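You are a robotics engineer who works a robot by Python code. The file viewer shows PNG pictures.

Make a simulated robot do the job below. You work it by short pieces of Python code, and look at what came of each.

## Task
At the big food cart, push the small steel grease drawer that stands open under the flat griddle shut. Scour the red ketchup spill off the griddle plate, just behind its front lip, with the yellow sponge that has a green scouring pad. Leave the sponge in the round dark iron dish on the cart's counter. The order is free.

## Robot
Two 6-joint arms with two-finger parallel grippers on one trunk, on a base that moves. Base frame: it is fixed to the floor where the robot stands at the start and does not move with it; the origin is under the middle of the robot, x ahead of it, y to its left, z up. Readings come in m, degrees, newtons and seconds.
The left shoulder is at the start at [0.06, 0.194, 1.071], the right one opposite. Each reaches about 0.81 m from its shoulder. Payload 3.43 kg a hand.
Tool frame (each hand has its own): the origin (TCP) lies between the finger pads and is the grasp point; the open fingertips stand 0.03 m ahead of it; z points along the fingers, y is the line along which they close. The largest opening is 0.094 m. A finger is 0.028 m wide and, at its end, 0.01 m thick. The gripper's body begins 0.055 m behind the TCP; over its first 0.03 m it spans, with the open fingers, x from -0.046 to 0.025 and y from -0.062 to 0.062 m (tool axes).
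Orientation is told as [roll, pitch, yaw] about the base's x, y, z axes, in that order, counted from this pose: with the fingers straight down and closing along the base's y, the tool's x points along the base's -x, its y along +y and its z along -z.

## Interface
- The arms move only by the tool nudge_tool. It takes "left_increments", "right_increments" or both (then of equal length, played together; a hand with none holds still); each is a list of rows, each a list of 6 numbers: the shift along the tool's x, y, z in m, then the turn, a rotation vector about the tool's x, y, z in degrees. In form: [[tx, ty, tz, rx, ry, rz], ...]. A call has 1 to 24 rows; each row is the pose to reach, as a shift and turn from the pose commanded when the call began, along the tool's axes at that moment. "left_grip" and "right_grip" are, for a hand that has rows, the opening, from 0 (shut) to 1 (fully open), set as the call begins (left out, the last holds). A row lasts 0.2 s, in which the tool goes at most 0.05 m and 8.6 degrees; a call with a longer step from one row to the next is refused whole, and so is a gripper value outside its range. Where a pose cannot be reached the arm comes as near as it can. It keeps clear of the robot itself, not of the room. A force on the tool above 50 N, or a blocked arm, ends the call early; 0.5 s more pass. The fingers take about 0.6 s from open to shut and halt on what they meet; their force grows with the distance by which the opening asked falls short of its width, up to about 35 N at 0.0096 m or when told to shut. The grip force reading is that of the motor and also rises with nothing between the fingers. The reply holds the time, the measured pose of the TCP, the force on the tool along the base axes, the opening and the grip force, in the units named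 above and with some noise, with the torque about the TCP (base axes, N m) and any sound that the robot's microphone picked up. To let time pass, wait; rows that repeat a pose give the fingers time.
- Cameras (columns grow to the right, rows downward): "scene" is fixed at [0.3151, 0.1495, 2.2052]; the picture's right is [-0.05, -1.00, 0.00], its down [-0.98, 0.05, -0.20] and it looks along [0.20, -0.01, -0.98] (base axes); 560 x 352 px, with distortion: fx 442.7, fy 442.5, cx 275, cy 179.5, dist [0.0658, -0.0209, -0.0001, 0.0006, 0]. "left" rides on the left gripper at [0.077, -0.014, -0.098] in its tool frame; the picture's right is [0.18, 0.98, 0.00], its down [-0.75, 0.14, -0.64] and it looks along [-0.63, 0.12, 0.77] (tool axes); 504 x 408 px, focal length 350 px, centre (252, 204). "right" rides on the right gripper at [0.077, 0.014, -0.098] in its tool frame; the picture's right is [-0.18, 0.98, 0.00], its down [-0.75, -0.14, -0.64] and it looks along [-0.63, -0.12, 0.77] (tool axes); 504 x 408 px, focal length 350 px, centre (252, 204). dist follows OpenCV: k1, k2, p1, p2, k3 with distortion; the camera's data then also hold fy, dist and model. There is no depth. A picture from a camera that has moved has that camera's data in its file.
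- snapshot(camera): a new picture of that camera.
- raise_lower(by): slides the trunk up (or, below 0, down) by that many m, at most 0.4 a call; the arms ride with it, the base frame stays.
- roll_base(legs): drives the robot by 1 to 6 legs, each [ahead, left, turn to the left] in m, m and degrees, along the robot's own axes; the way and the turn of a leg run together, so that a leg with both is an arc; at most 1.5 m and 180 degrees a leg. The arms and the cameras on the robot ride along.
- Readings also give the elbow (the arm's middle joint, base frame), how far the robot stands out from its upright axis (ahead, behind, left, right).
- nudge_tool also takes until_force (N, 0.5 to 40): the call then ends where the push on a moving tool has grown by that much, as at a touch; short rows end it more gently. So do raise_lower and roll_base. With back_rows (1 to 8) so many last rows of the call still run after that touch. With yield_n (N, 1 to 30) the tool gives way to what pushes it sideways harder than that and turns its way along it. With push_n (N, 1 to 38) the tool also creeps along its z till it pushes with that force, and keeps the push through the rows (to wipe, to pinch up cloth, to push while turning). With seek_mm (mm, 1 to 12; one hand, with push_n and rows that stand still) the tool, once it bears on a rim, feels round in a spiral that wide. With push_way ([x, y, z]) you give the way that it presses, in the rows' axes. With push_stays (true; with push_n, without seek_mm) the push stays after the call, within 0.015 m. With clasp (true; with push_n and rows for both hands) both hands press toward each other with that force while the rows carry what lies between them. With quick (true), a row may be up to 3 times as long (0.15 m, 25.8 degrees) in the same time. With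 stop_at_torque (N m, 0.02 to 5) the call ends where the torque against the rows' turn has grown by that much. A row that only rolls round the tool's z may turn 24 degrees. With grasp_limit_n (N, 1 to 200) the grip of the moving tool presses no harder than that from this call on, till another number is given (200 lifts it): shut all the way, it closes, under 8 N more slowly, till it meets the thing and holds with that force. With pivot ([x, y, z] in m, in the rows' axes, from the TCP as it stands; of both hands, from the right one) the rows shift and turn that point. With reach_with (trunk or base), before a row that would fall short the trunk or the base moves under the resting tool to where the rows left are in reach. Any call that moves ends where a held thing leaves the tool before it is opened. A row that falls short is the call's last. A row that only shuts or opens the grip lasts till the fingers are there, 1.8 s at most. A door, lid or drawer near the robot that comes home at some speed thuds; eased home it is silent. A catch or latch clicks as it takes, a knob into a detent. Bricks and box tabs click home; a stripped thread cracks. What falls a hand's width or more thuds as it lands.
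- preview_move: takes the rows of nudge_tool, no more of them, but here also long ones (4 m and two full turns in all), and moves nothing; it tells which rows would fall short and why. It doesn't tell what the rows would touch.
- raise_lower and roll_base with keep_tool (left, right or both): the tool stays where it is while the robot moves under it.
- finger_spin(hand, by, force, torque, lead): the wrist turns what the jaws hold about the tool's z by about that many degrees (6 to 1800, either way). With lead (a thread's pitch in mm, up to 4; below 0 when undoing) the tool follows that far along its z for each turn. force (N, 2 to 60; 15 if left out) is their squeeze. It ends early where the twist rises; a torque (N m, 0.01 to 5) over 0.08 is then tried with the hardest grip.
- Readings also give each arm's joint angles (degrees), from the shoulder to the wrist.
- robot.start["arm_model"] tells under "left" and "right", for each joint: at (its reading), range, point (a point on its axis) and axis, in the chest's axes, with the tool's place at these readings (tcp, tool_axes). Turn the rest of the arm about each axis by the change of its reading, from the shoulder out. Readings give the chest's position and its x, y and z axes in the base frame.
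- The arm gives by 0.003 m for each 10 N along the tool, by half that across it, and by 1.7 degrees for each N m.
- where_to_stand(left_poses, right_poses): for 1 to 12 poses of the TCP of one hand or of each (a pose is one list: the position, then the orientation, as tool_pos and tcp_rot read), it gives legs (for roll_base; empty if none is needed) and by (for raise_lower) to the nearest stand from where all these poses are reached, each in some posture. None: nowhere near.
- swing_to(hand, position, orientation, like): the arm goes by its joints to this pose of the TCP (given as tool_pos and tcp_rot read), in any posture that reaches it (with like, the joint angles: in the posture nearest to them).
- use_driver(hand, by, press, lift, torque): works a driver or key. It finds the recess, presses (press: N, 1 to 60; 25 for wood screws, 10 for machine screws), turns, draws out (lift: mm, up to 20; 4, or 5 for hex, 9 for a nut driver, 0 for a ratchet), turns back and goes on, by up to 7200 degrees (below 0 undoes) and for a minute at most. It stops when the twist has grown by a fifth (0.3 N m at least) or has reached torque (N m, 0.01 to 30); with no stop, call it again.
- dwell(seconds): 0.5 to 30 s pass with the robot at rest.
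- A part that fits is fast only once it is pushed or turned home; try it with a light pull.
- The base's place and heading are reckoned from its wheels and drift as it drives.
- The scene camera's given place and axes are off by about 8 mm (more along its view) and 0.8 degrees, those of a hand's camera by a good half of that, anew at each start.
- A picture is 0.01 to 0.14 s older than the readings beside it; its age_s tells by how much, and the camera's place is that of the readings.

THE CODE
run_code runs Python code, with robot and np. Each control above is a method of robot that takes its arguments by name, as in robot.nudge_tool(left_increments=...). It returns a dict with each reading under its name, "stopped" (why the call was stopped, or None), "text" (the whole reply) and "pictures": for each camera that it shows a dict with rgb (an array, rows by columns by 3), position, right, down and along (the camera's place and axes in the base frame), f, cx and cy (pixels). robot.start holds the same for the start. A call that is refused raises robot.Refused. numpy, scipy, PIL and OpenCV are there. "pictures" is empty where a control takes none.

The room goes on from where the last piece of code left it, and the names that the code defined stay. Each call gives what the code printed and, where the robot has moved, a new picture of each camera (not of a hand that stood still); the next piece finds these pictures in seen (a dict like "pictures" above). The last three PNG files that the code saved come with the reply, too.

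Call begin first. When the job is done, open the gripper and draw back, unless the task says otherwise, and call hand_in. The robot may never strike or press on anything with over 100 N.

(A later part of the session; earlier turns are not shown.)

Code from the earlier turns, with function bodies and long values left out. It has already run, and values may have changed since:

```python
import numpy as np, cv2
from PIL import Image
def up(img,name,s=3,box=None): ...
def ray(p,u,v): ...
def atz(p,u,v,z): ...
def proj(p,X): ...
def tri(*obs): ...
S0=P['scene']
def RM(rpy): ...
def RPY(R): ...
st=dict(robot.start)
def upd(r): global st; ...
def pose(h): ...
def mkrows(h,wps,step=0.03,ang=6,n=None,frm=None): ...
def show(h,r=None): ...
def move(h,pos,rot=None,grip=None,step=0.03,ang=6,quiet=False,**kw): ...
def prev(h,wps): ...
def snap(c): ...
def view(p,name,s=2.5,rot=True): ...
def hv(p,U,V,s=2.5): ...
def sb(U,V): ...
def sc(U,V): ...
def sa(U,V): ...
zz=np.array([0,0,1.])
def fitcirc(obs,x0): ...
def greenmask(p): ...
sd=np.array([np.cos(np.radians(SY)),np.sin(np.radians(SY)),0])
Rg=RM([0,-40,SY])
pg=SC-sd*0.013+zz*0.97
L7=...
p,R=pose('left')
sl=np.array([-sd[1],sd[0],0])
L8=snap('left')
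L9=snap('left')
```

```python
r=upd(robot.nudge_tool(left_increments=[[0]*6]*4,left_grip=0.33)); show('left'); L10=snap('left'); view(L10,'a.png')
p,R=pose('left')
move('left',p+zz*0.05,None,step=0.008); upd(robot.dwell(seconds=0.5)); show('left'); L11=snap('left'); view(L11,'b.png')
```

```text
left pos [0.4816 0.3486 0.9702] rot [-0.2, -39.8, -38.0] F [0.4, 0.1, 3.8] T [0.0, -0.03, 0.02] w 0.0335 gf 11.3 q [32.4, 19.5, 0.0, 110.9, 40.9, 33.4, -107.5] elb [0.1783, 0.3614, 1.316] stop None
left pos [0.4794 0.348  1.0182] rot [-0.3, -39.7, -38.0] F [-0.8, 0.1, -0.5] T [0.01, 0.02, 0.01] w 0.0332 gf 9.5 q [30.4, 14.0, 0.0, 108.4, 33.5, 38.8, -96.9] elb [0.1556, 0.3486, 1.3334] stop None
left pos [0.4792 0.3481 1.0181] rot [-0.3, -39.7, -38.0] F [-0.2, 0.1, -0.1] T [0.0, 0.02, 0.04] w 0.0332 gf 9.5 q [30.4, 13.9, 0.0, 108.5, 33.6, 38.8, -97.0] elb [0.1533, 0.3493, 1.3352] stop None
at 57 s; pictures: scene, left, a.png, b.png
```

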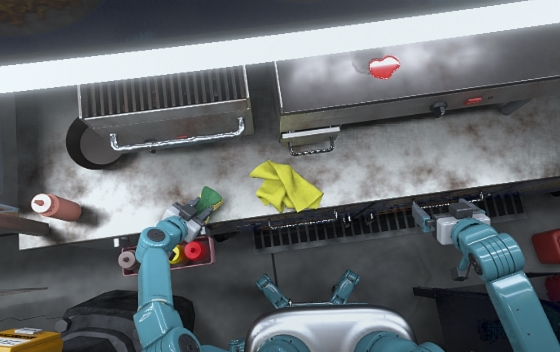

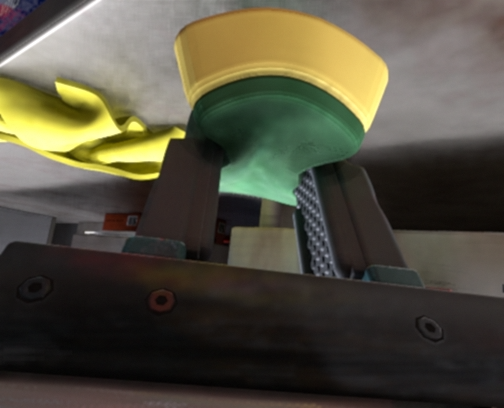

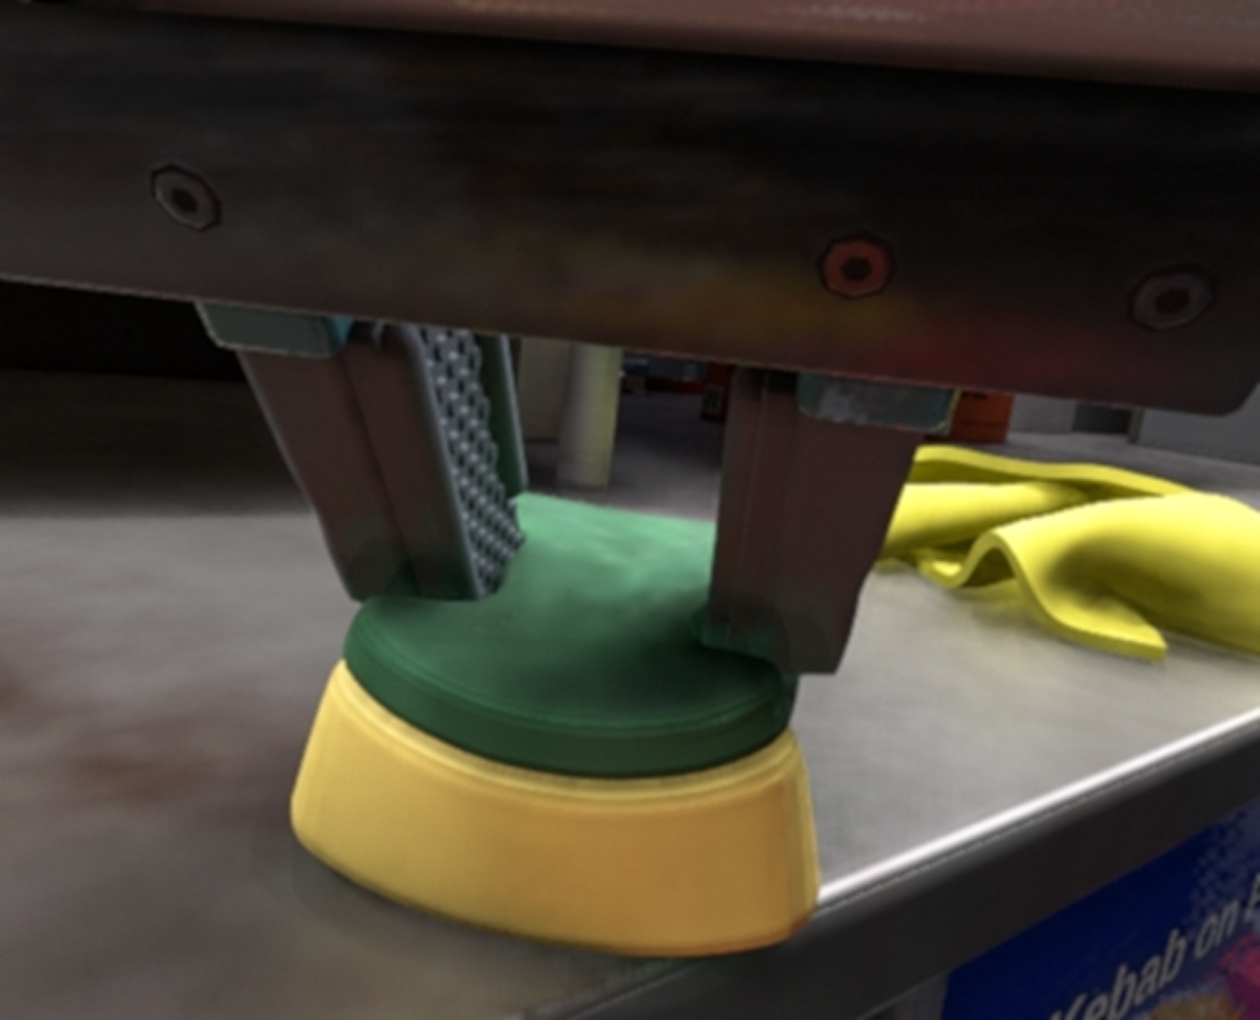

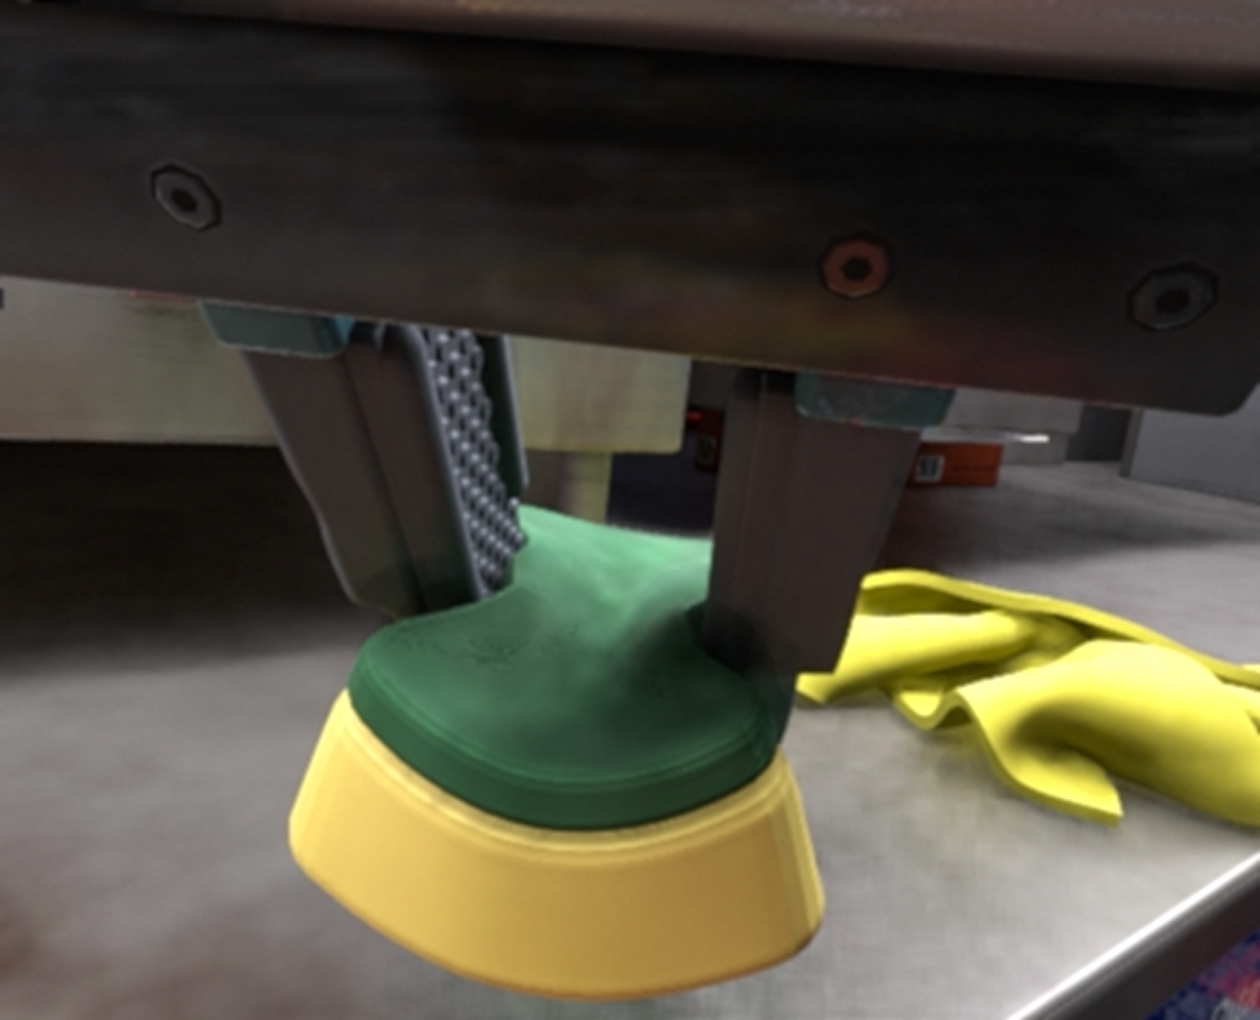

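```python
upd(robot.dwell(seconds=2)); show('left')
move('left',[0.44,0.28,1.22],[0,-40,-15],step=0.02,ang=4); upd(robot.dwell(seconds=0.5)); show('left'); L12=snap('left'); view(L12,'a.png')
def gam(img,g=0.45): return (255*(img/255.)**g).astype(np.uint8)
up(gam(S0['rgb']),'b.png',3,(0,180,560,352))
S=snap('scene'); up(gam(S['rgb']),'c.png',3,(0,180,560,352))
```

```text
left pos [0.4792 0.3482 1.018 ] rot [-0.3, -39.7, -38.0] F [0.1, -0.2, -0.5] T [-0.02, 0.01, 0.04] w 0.0332 gf 9.9 q [30.4, 13.9, 0.0, 108.5, 33.6, 38.8, -97.0] elb [0.155, 0.3509, 1.3375] stop None
left pos [0.4398 0.2815 1.2193] rot [-0.1, -40.0, -14.7] F [0.1, 0.3, 0.1] T [-0.01, -0.03, 0.01] w 0.0332 gf 10.1 q [2.0, -11.7, 0.0, 106.8, -6.7, 46.3, -20.9] elb [0.0306, 0.3046, 1.3704] stop None
left pos [0.4396 0.2814 1.2193] rot [-0.2, -40.0, -14.7] F [-0.2, 0.4, 0.0] T [0.04, -0.03, 0.03] w 0.0332 gf 9.8 q [2.0, -11.7, 0.0, 106.8, -6.6, 46.3, -21.0] elb [0.0306, 0.3046, 1.3704] stop None
at 62 s; pictures: scene, left, a.png, b.png, c.png
```

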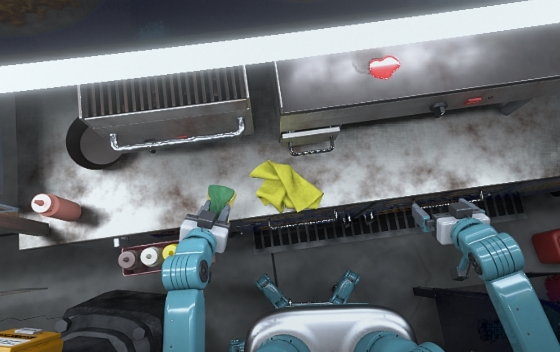

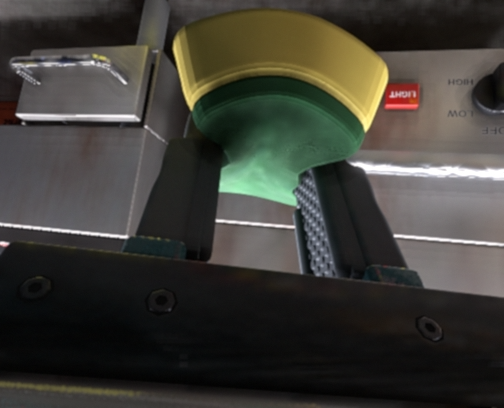

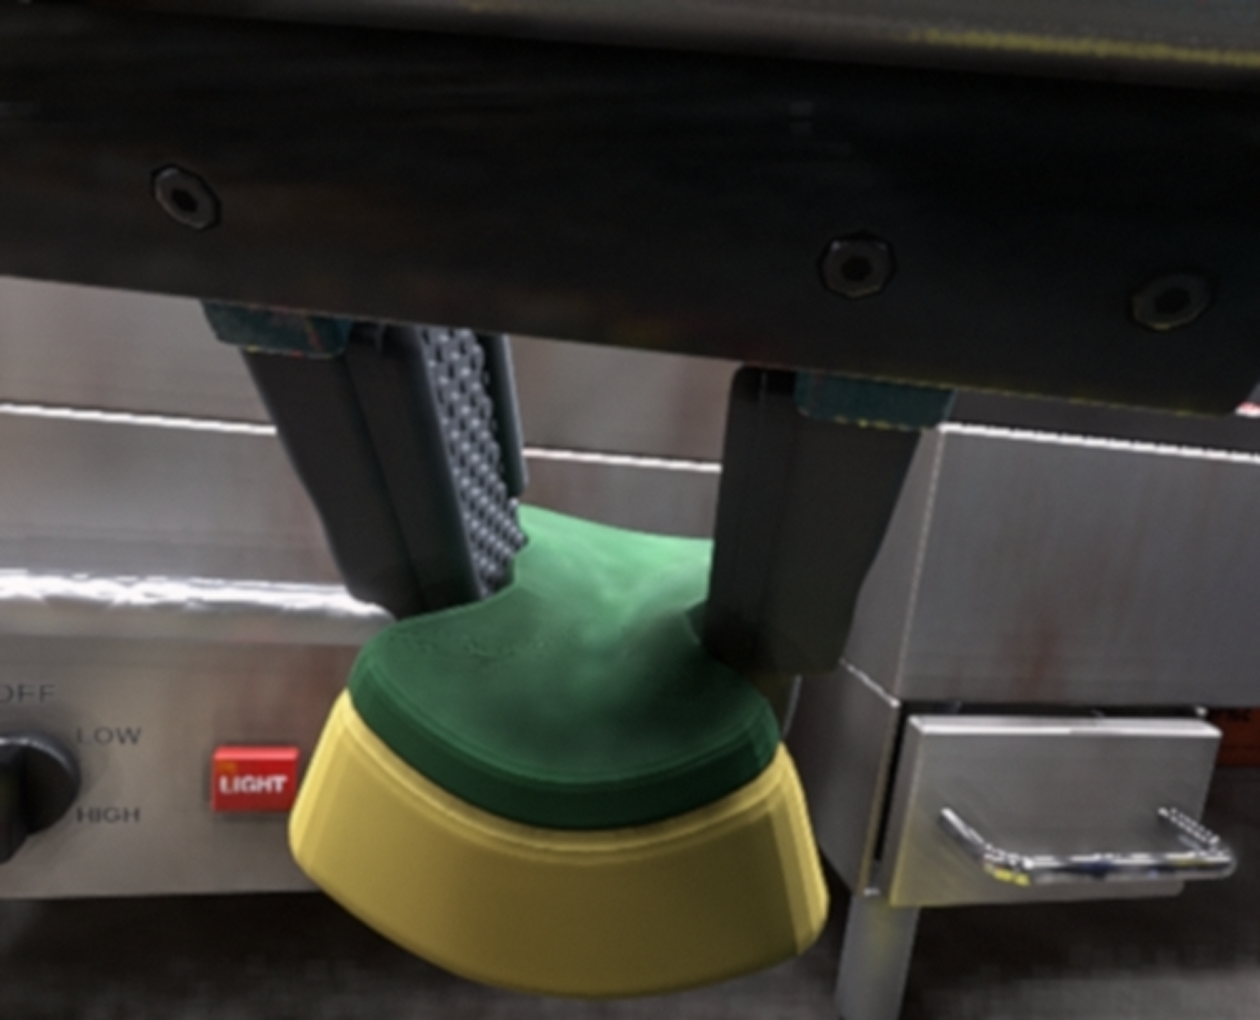

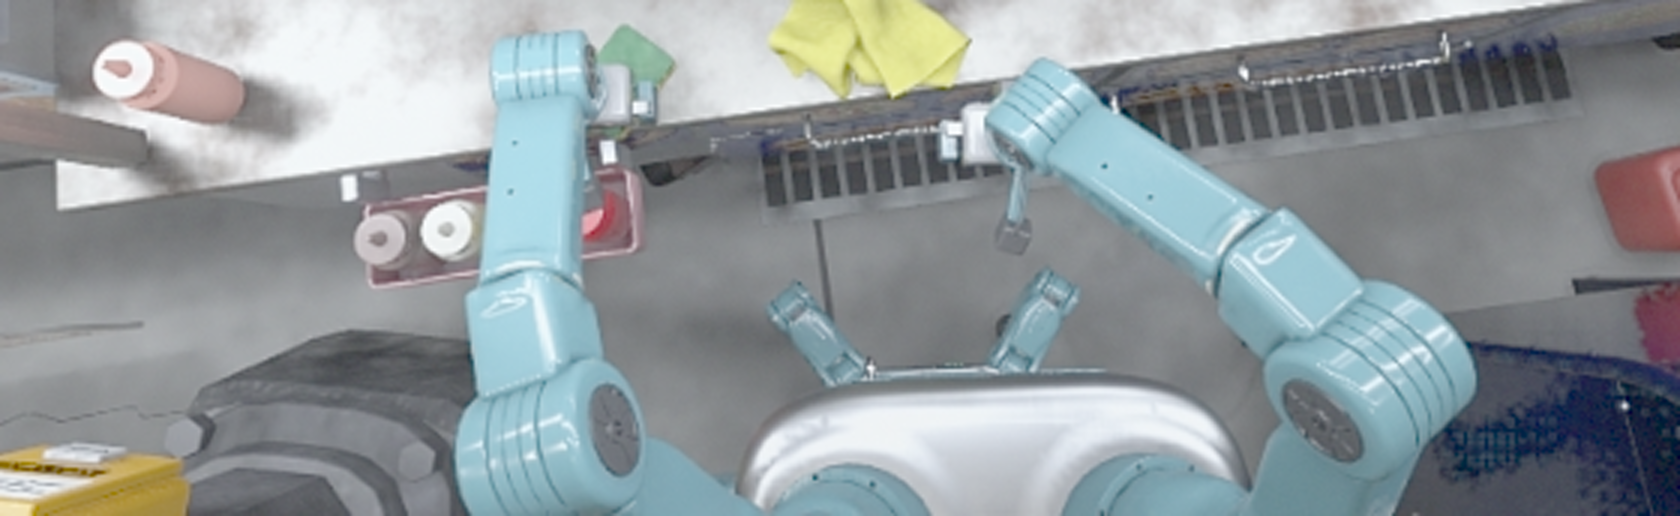

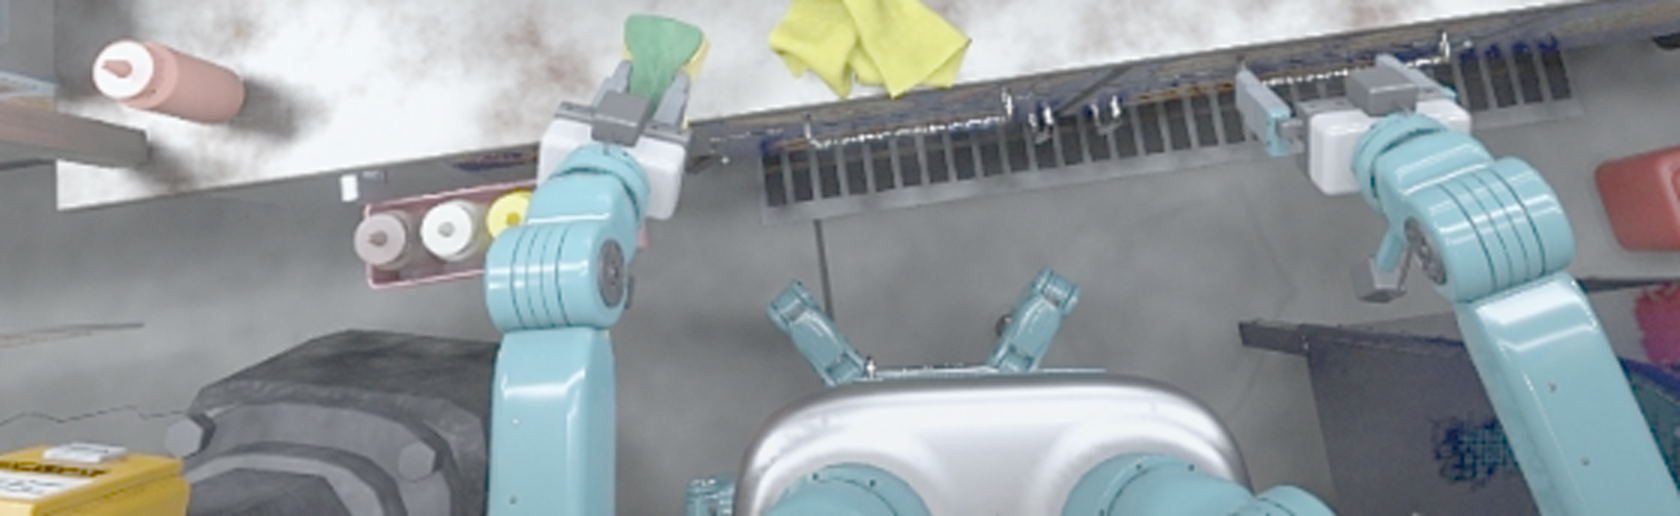

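```python
for z in (0,0.1,0.3): print(z,atz(S,414,291,z),atz(S,435,293,z),atz(S,230,346,z),atz(S,445,351,z))
r=prev('right',[([0.30,-0.25,1.15],[0,10,-40]),([0.25,-0.33,1.15],[0,20,-90])])
move('right',[0.33,-0.20,1.15],[0,22,0]); upd(robot.dwell(seconds=0.5)); RA=snap('right')
if 'every row' in r['text']:
    move('right',[0.27,-0.33,1.15],[0,20,-90]); upd(robot.dwell(seconds=0.5)); RB=snap('right')
    up(gam(RB['rgb'][::-1,::-1],0.6),'b.png',2.5)
up(gam(RA['rgb'][::-1,::-1],0.6),'a.png',2.5)
```

```text
0 [ 0.1862 -0.5103  0.    ] [ 0.173  -0.6082  0.    ] [-0.02    0.3775  0.    ] [-0.0863 -0.619   0.    ]
0.1 [ 0.192  -0.4804  0.1   ] [ 0.1794 -0.5738  0.1   ] [-0.0048  0.3671  0.1   ] [-0.0681 -0.5842  0.1   ]
0.3 [ 0.2037 -0.4205  0.3   ] [ 0.1923 -0.5051  0.3   ] [0.0256 0.3465 0.3   ] [-0.0317 -0.5145  0.3   ]
every row is in reach
right pos [ 0.3308 -0.1996  1.1491] rot [0.1, 21.8, 0.2] F [0.0, 0.4, -0.5] T [-0.02, 0.02, 0.03] w 0.0937 gf 0.0 q [-14.1, 8.2, 0.0, 100.3, -12.7, 97.9, 19.1] elb [0.1369, -0.2833, 1.3676] stop None
right pos [ 0.2697 -0.33    1.1519] rot [-0.5, 19.8, -90.4] F [1.1, 0.5, -0.7] T [0.0, -0.01, -0.01] w 0.0937 gf 0.1 q [25.3, -15.3, 0.0, 110.1, -0.3, 85.4, 65.2] elb [0.0137, -0.2806, 1.3757] stop None
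at 69 s; pictures: scene, right, b.png, a.png
```

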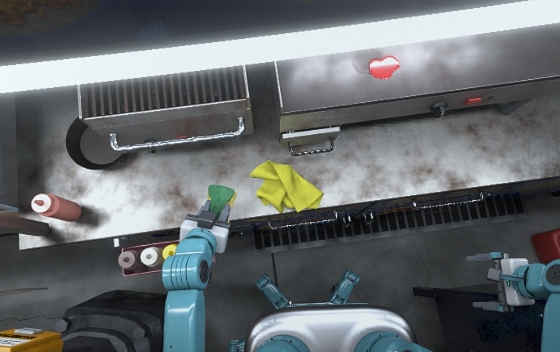

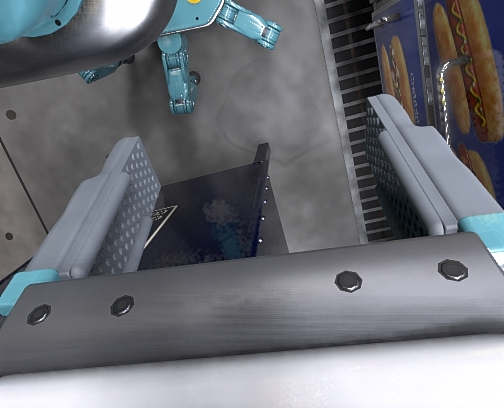

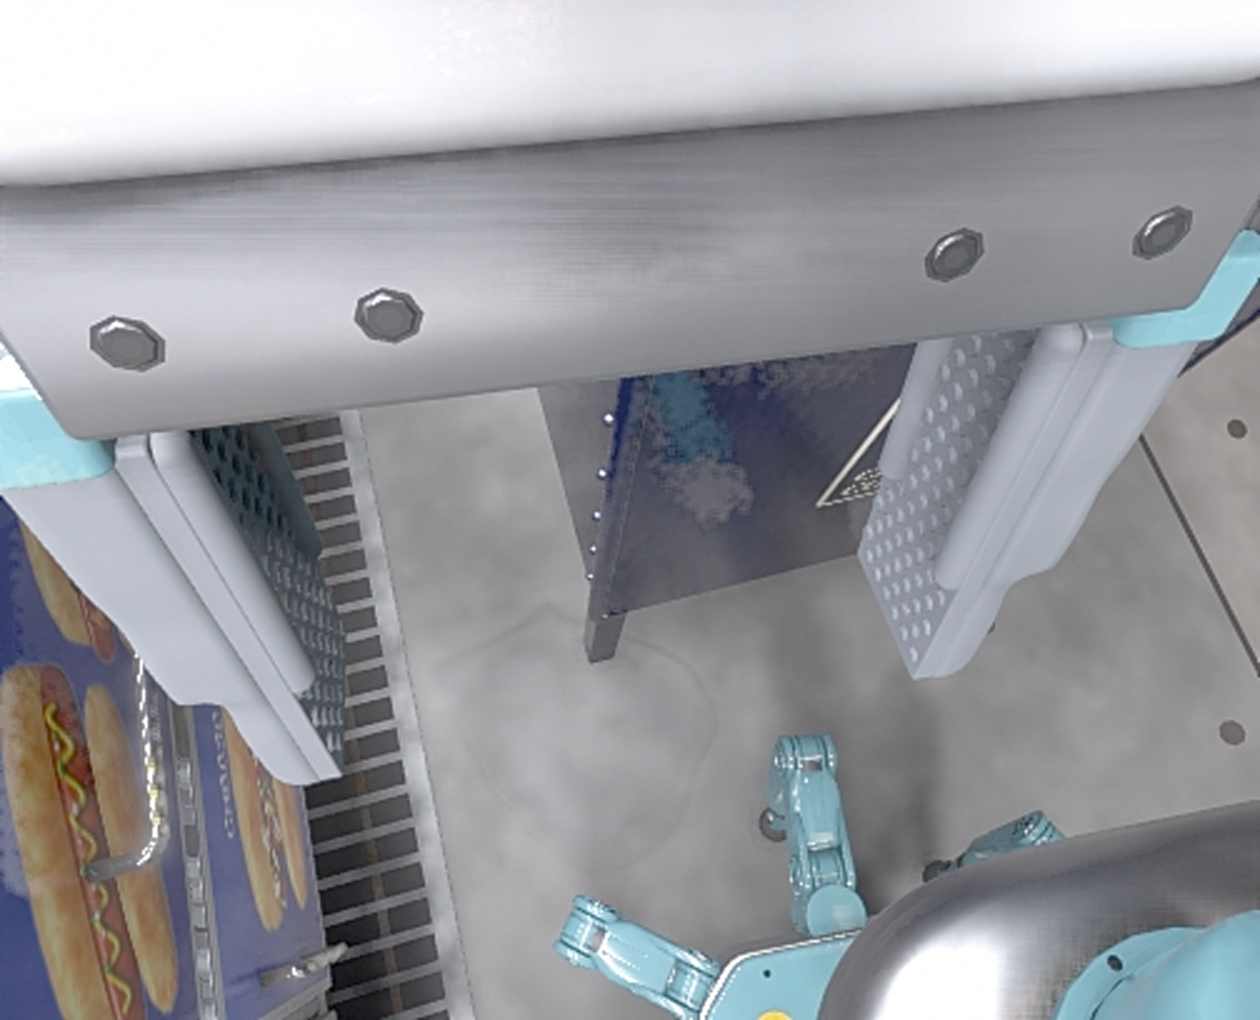

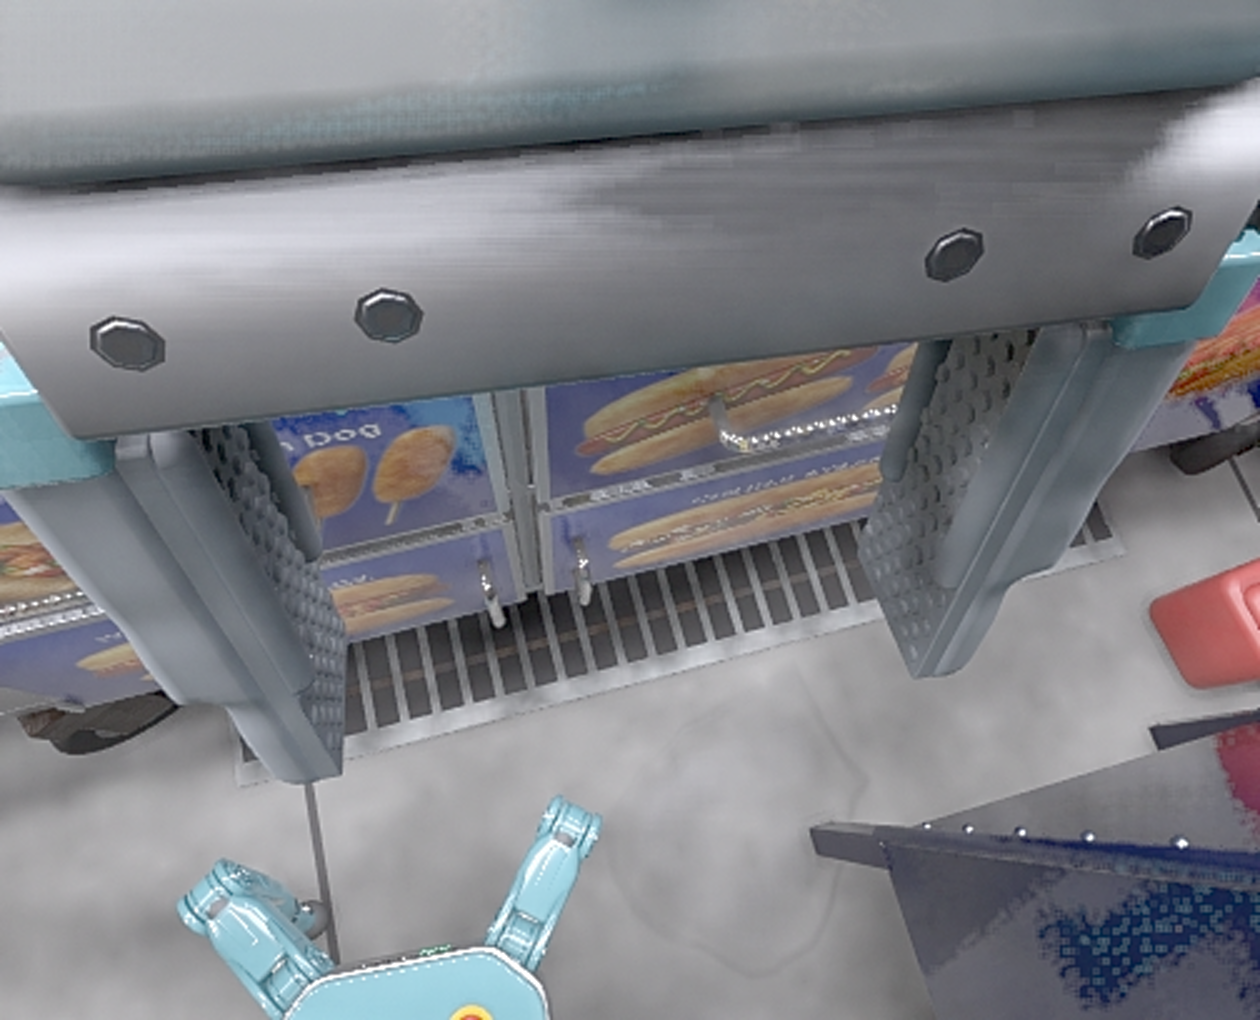

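```python
move('right',[0.36,-0.20,1.22],[0,-10,-20]); move('right',[0.38,-0.14,1.27],[0,-35,10])
move('left',[0.38,0.25,1.28],[0,-40,0],step=0.02,ang=4)
r=upd(robot.raise_lower(by=0.09)); show('left'); print(r['trunk travel left (down, up)'])
r=upd(robot.roll_base(legs=[[0.08,-0.11,0]])); print(r['robot x, y, heading'],r['stopped'])
if r['stopped'] is None:
    r=upd(robot.roll_base(legs=[[0,0,-22]])); print(r['text'])
```

```text
right pos [ 0.3609 -0.2001  1.2168] rot [-0.3, -10.0, -20.0] F [-0.3, 0.7, -0.1] T [0.0, -0.02, -0.02] w 0.0937 gf 0.1 q [-25.2, -3.7, 0.0, 99.9, -25.5, 85.9, 45.9] elb [0.0744, -0.2996, 1.3749] stop None
right pos [ 0.3799 -0.1419  1.2735] rot [0.1, -34.8, 9.8] F [0.5, 1.2, -0.2] T [-0.03, 0.02, 0.02] w 0.0937 gf 0.0 q [-37.8, -10.9, 0.0, 104.4, -32.3, 67.7, 29.4] elb [0.0423, -0.3192, 1.3639] stop None
left pos [0.3803 0.25   1.2811] rot [0.2, -40.3, -0.1] F [0.8, 0.7, 1.0] T [-0.03, 0.01, -0.01] w 0.0331 gf 9.5 q [-21.5, -20.2, 0.0, 106.7, -33.0, 62.6, 21.4] elb [-0.0105, 0.3295, 1.3564] stop None
left pos [0.3805 0.2513 1.3689] rot [0.2, -40.4, -0.2] F [0.0, -0.6, -0.7] T [0.02, -0.02, 0.0] w 0.0331 gf 9.4 q [-21.5, -20.2, 0.0, 106.7, -33.0, 62.6, 21.3] elb [-0.0108, 0.3272, 1.4448] stop None
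[-0.59, 0.0]
[0.0797, -0.1127, -0.2] None
clock: 84.0
left_tool_pos: [0.5263, -0.0263, 1.371]
left_tcp_rot: [0.2, -40.3, -22.7]
left_contact_force: [0.0, -0.1, -0.6]
left_ft_torque: [0.06, 0.04, -0.01]
left_width: 0.0331
left_finger_force: 10.1
left_joint angles: [-21.6, -20.1, 0.0, 106.6, -33.1, 62.7, 21.4]
left_elbow: [0.1933, 0.1961, 1.442]
right_tool_pos: [0.3736, -0.3846, 1.3622]
right_tcp_rot: [0.1, -35.0, -12.6]
right_contact_force: [-0.5, 0.1, -0.5]
right_ft_torque: [-0.02, 0.01, -0.02]
right_width: 0.0937
right_finger_force: 0.1
right_joint angles: [-38.0, -11.0, 0.0, 104.4, -32.3, 67.8, 29.3]
right_elbow: [-0.007, -0.4212, 1.4553]
trunk travel left (down, up): [-0.589, 0.001]
robot x, y, heading: [0.0792, -0.1114, -22.3]
stands out: [0.415, 0.302, 0.399, 0.392]
chest position: [0.0805, -0.1093, 1.1604]
chest axes: [[0.9234, -0.3839, 0.0001], [0.3839, 0.9234, -0.0011], [0.0003, 0.0011, 1.0]]
at 84 s; pictures: scene, right, left
```

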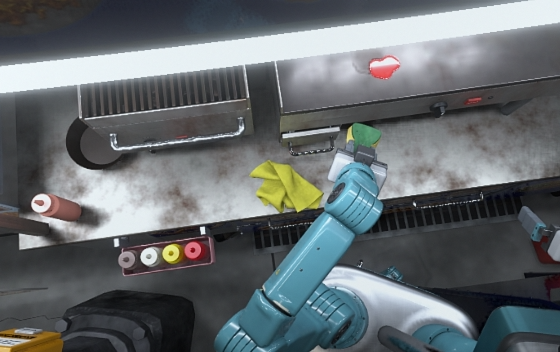

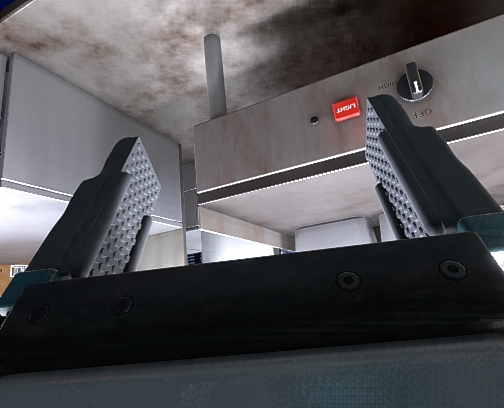

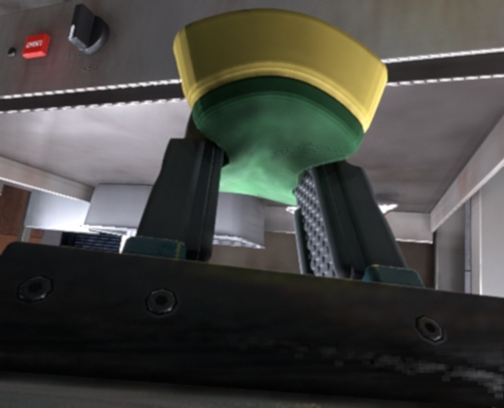

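```python
move('right',[0.42,-0.36,1.40],[0,-80,20]); upd(robot.dwell(seconds=0.5)); RC=snap('right'); view(RC,'a.png',2)
move('right',[0.46,-0.30,1.38],[0,-42,65]); upd(robot.dwell(seconds=0.5)); RDp=snap('right'); view(RDp,'b.png')
```

```text
right pos [ 0.421  -0.3632  1.3995] rot [0.2, -80.2, 19.6] F [-0.5, 0.8, -0.4] T [0.0, -0.02, -0.01] w 0.0937 gf 0.0 q [-14.7, -19.1, 0.0, 124.0, 66.5, 23.1, -90.0] elb [-0.0531, -0.4025, 1.4466] stop None
right pos [ 0.4582 -0.2999  1.3784] rot [0.1, -41.8, 65.4] F [-0.4, -0.8, -0.1] T [0.02, 0.03, -0.04] w 0.0937 gf 0.0 q [-23.4, 14.0, 0.0, 75.2, 19.6, 81.1, -66.2] elb [0.131, -0.4093, 1.46] stop None
at 90 s; pictures: scene, right, a.png, b.png
```

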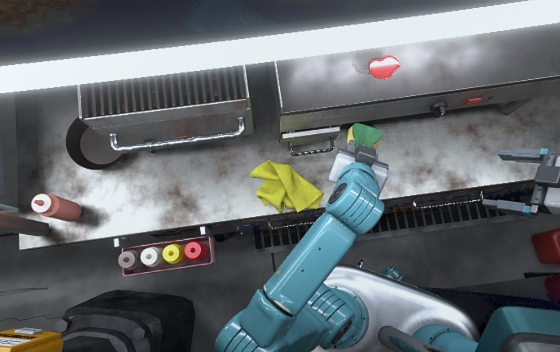

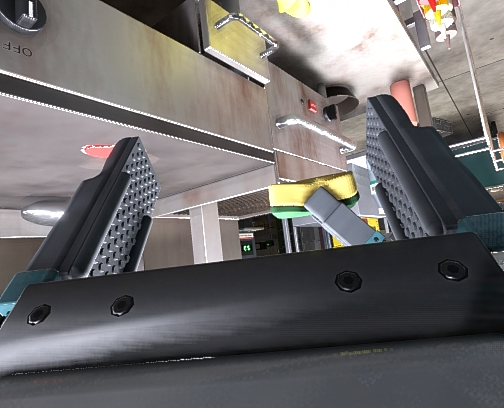

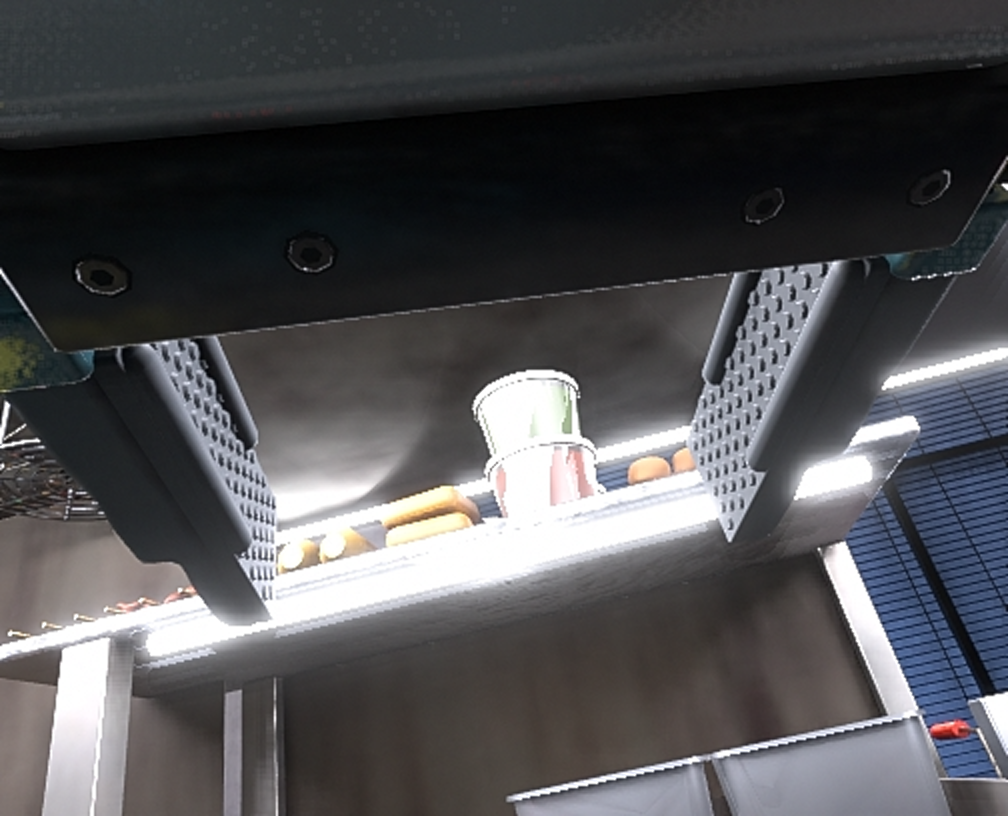

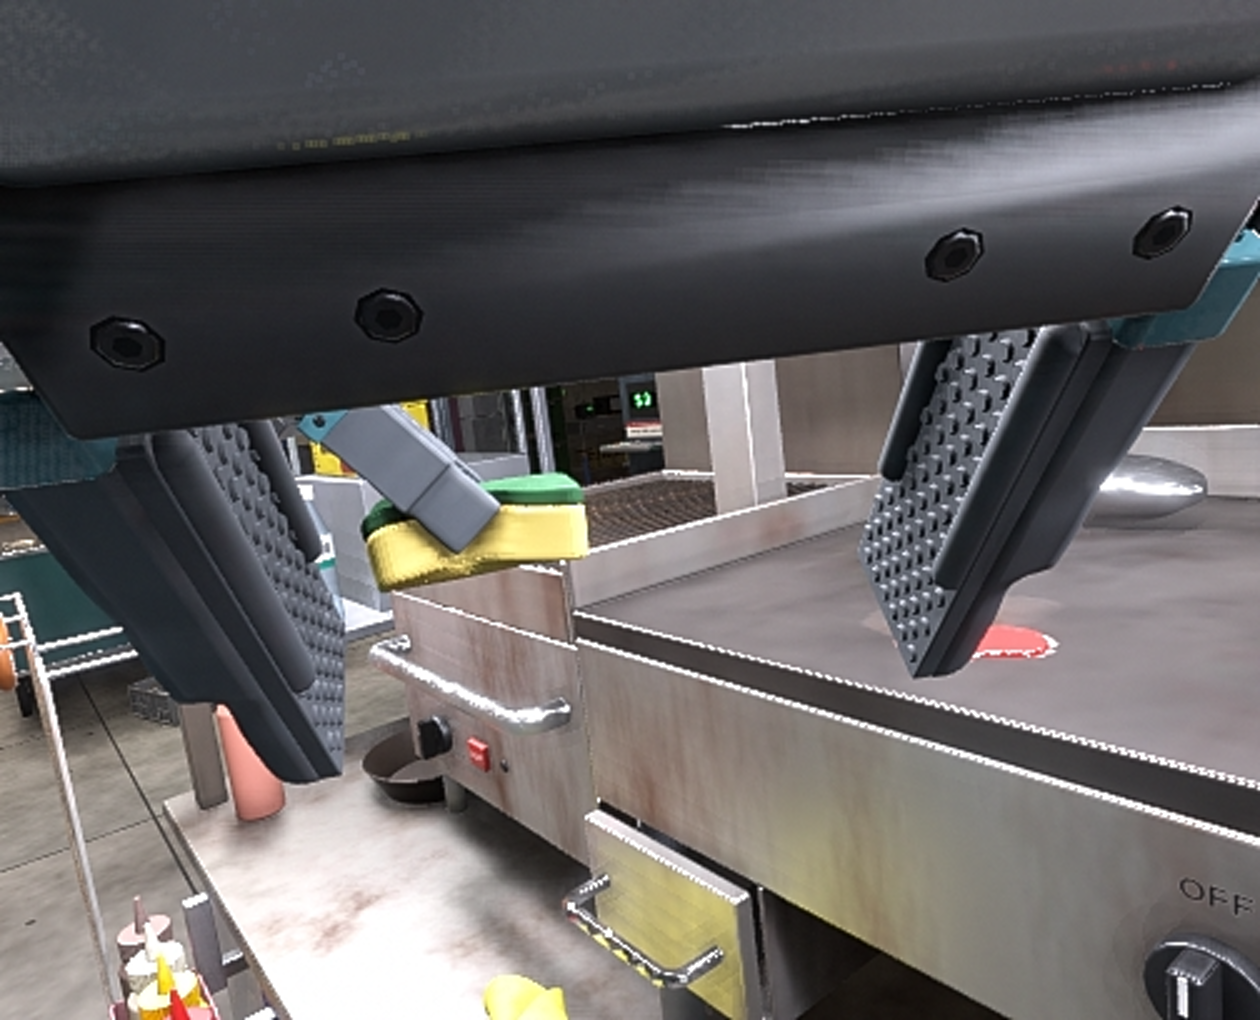

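```python
move('right',[0.54,-0.33,1.385],[0,-32,45]); upd(robot.dwell(seconds=0.5)); RE=snap('right'); view(RE,'a.png')
def redmask(p,box=None):
    a=p['rgb'].astype(int); return ((a[...,0]-a[...,1]>60)&(a[...,0]>150)).astype(np.uint8)
ZP=1.247
def plate_map(p,z=ZP,x0=0.66,x1=0.92,y0=-0.30,y1=0.06,res=0.0004):
    xs=np.arange(x1,x0,-res); ys=np.arange(y1,y0,-res); X,Y=np.meshgrid(xs,ys,indexing='ij')
    uv=proj(p,np.stack([X.ravel(),Y.ravel(),np.full(X.size,z)],1)).astype(np.float32)
    im=cv2.remap(p['rgb'],uv[:,0].reshape(X.shape),uv[:,1].reshape(X.shape),cv2.INTER_CUBIC)
    for x in np.arange(np.ceil(x0/0.05)*0.05,x1,0.05):
        i=int((x1-x)/res); cv2.line(im,(0,i),(12,i),(0,255,255),1); cv2.putText(im,'%.2f'%x,(14,i+4),0,0.45,(0,255,255),1)
    for y in np.arange(np.ceil(y0/0.05)*0.05,y1,0.05):
        j=int((y1-y)/res); cv2.line(im,(j,0),(j,12),(0,255,255),1); cv2.putText(im,'%.2f'%y,(j-18,26),0,0.45,(0,255,255),1)
    return im
Image.fromarray(np.vstack([plate_map(RE),plate_map(S0)])).save('b.png')
```

```text
right pos [ 0.5404 -0.3308  1.3826] rot [-0.1, -32.1, 44.4] F [-0.3, -0.2, -1.2] T [0.03, -0.03, 0.0] w 0.0937 gf 0.1 q [-26.2, 29.2, 0.0, 49.8, 3.5, 85.9, -42.8] elb [0.212, -0.3885, 1.4341] stop None
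at 92 s; pictures: scene, right, a.png, b.png
```

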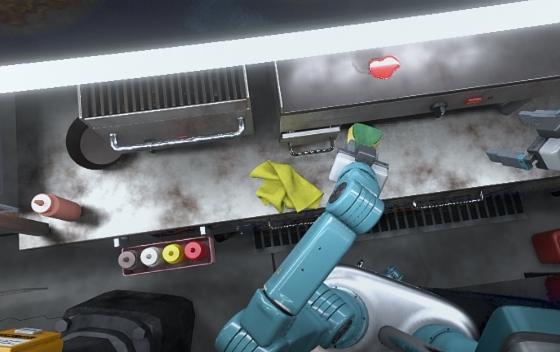

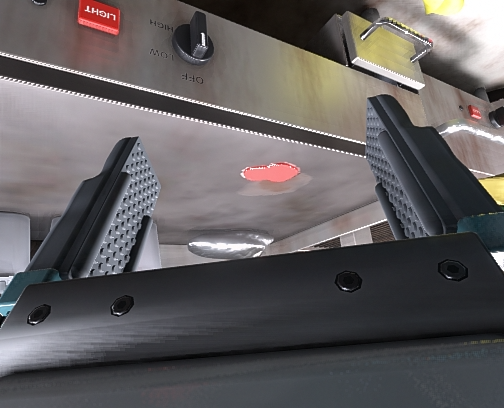

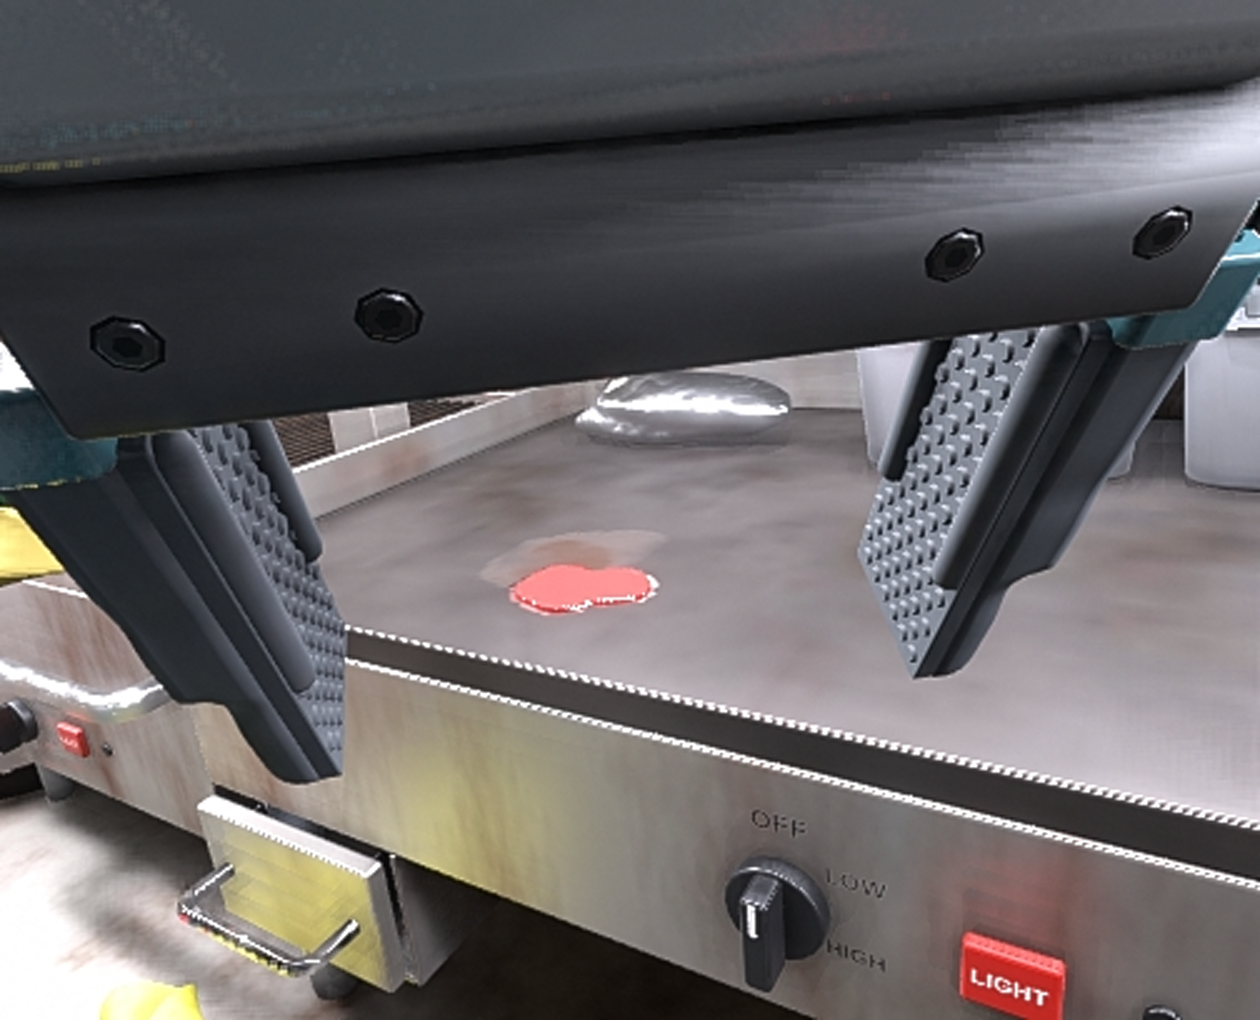

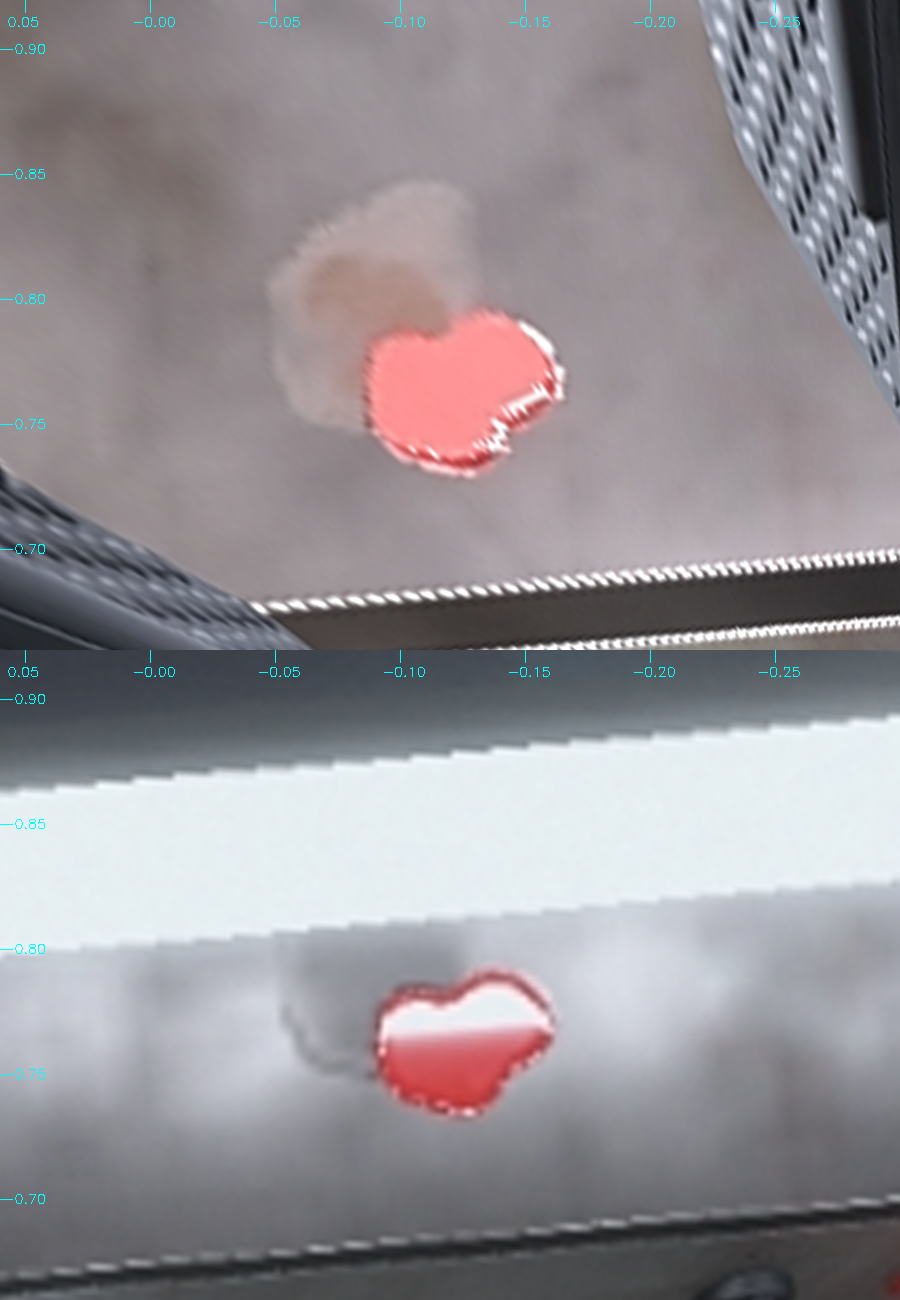

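```python
WY=0.; Rw=RM([0,-40,WY])
r=prev('left',[([0.64,-0.14,1.34],Rw),([0.751,-0.195,1.32],Rw),([0.751,-0.195,1.28],Rw),([0.80,-0.15,1.28],Rw),([0.80,-0.04,1.28],Rw)])
if 'every row' in r['text']:
    move('left',[0.64,-0.14,1.35],Rw,step=0.02,ang=4)
    move('left',[0.751,-0.198,1.32],Rw,step=0.02,ang=4); upd(robot.dwell(seconds=0.5))
    move('left',[0.751,-0.198,1.28],Rw,step=0.002,until_force=3); upd(robot.dwell(seconds=0.6)); show('left'); print(st['left_mean force'])
    RF=snap('right'); view(RF,'a.png')
```

```text
every row is in reach
left pos [ 0.639  -0.1399  1.3493] rot [0.0, -39.9, 0.1] F [0.2, 0.5, 0.5] T [0.02, -0.01, 0.01] w 0.0331 gf 9.4 q [-26.4, 12.5, 0.0, 83.9, -49.8, 67.7, 55.3] elb [0.3172, 0.0654, 1.4598] stop None
left pos [ 0.7522 -0.1982  1.3208] rot [0.1, -39.9, 0.0] F [0.1, -0.4, -0.5] T [0.0, 0.05, 0.01] w 0.0332 gf 9.6 q [-19.9, 38.3, 0.0, 49.2, -45.6, 68.9, 43.4] elb [0.4084, -0.0326, 1.4018] stop None
left pos [ 0.7537 -0.1975  1.2929] rot [0.0, -40.1, -0.1] F [0.7, 0.4, 1.3] T [0.0, -0.02, -0.02] w 0.0335 gf 9.8 q [-18.9, 36.3, 0.0, 58.1, -47.6, 63.2, 48.1] elb [0.402, -0.0199, 1.4048] stop stopped in row 18 (left hand): the force on the tool changed by as much as was asked; the commanded pose now lies on the row's line, as far along as the tool got
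left pos [ 0.7539 -0.1976  1.2931] rot [0.0, -39.9, -0.2] F [-0.4, 0.2, 2.2] T [-0.02, -0.04, 0.0] w 0.0335 gf 10.2 q [-18.9, 36.3, 0.0, 57.9, -47.6, 63.3, 48.1] elb [0.402, -0.0199, 1.4048] stop None
[0.4, 0.13, 1.49]
at 102 s; pictures: scene, left, a.png
```

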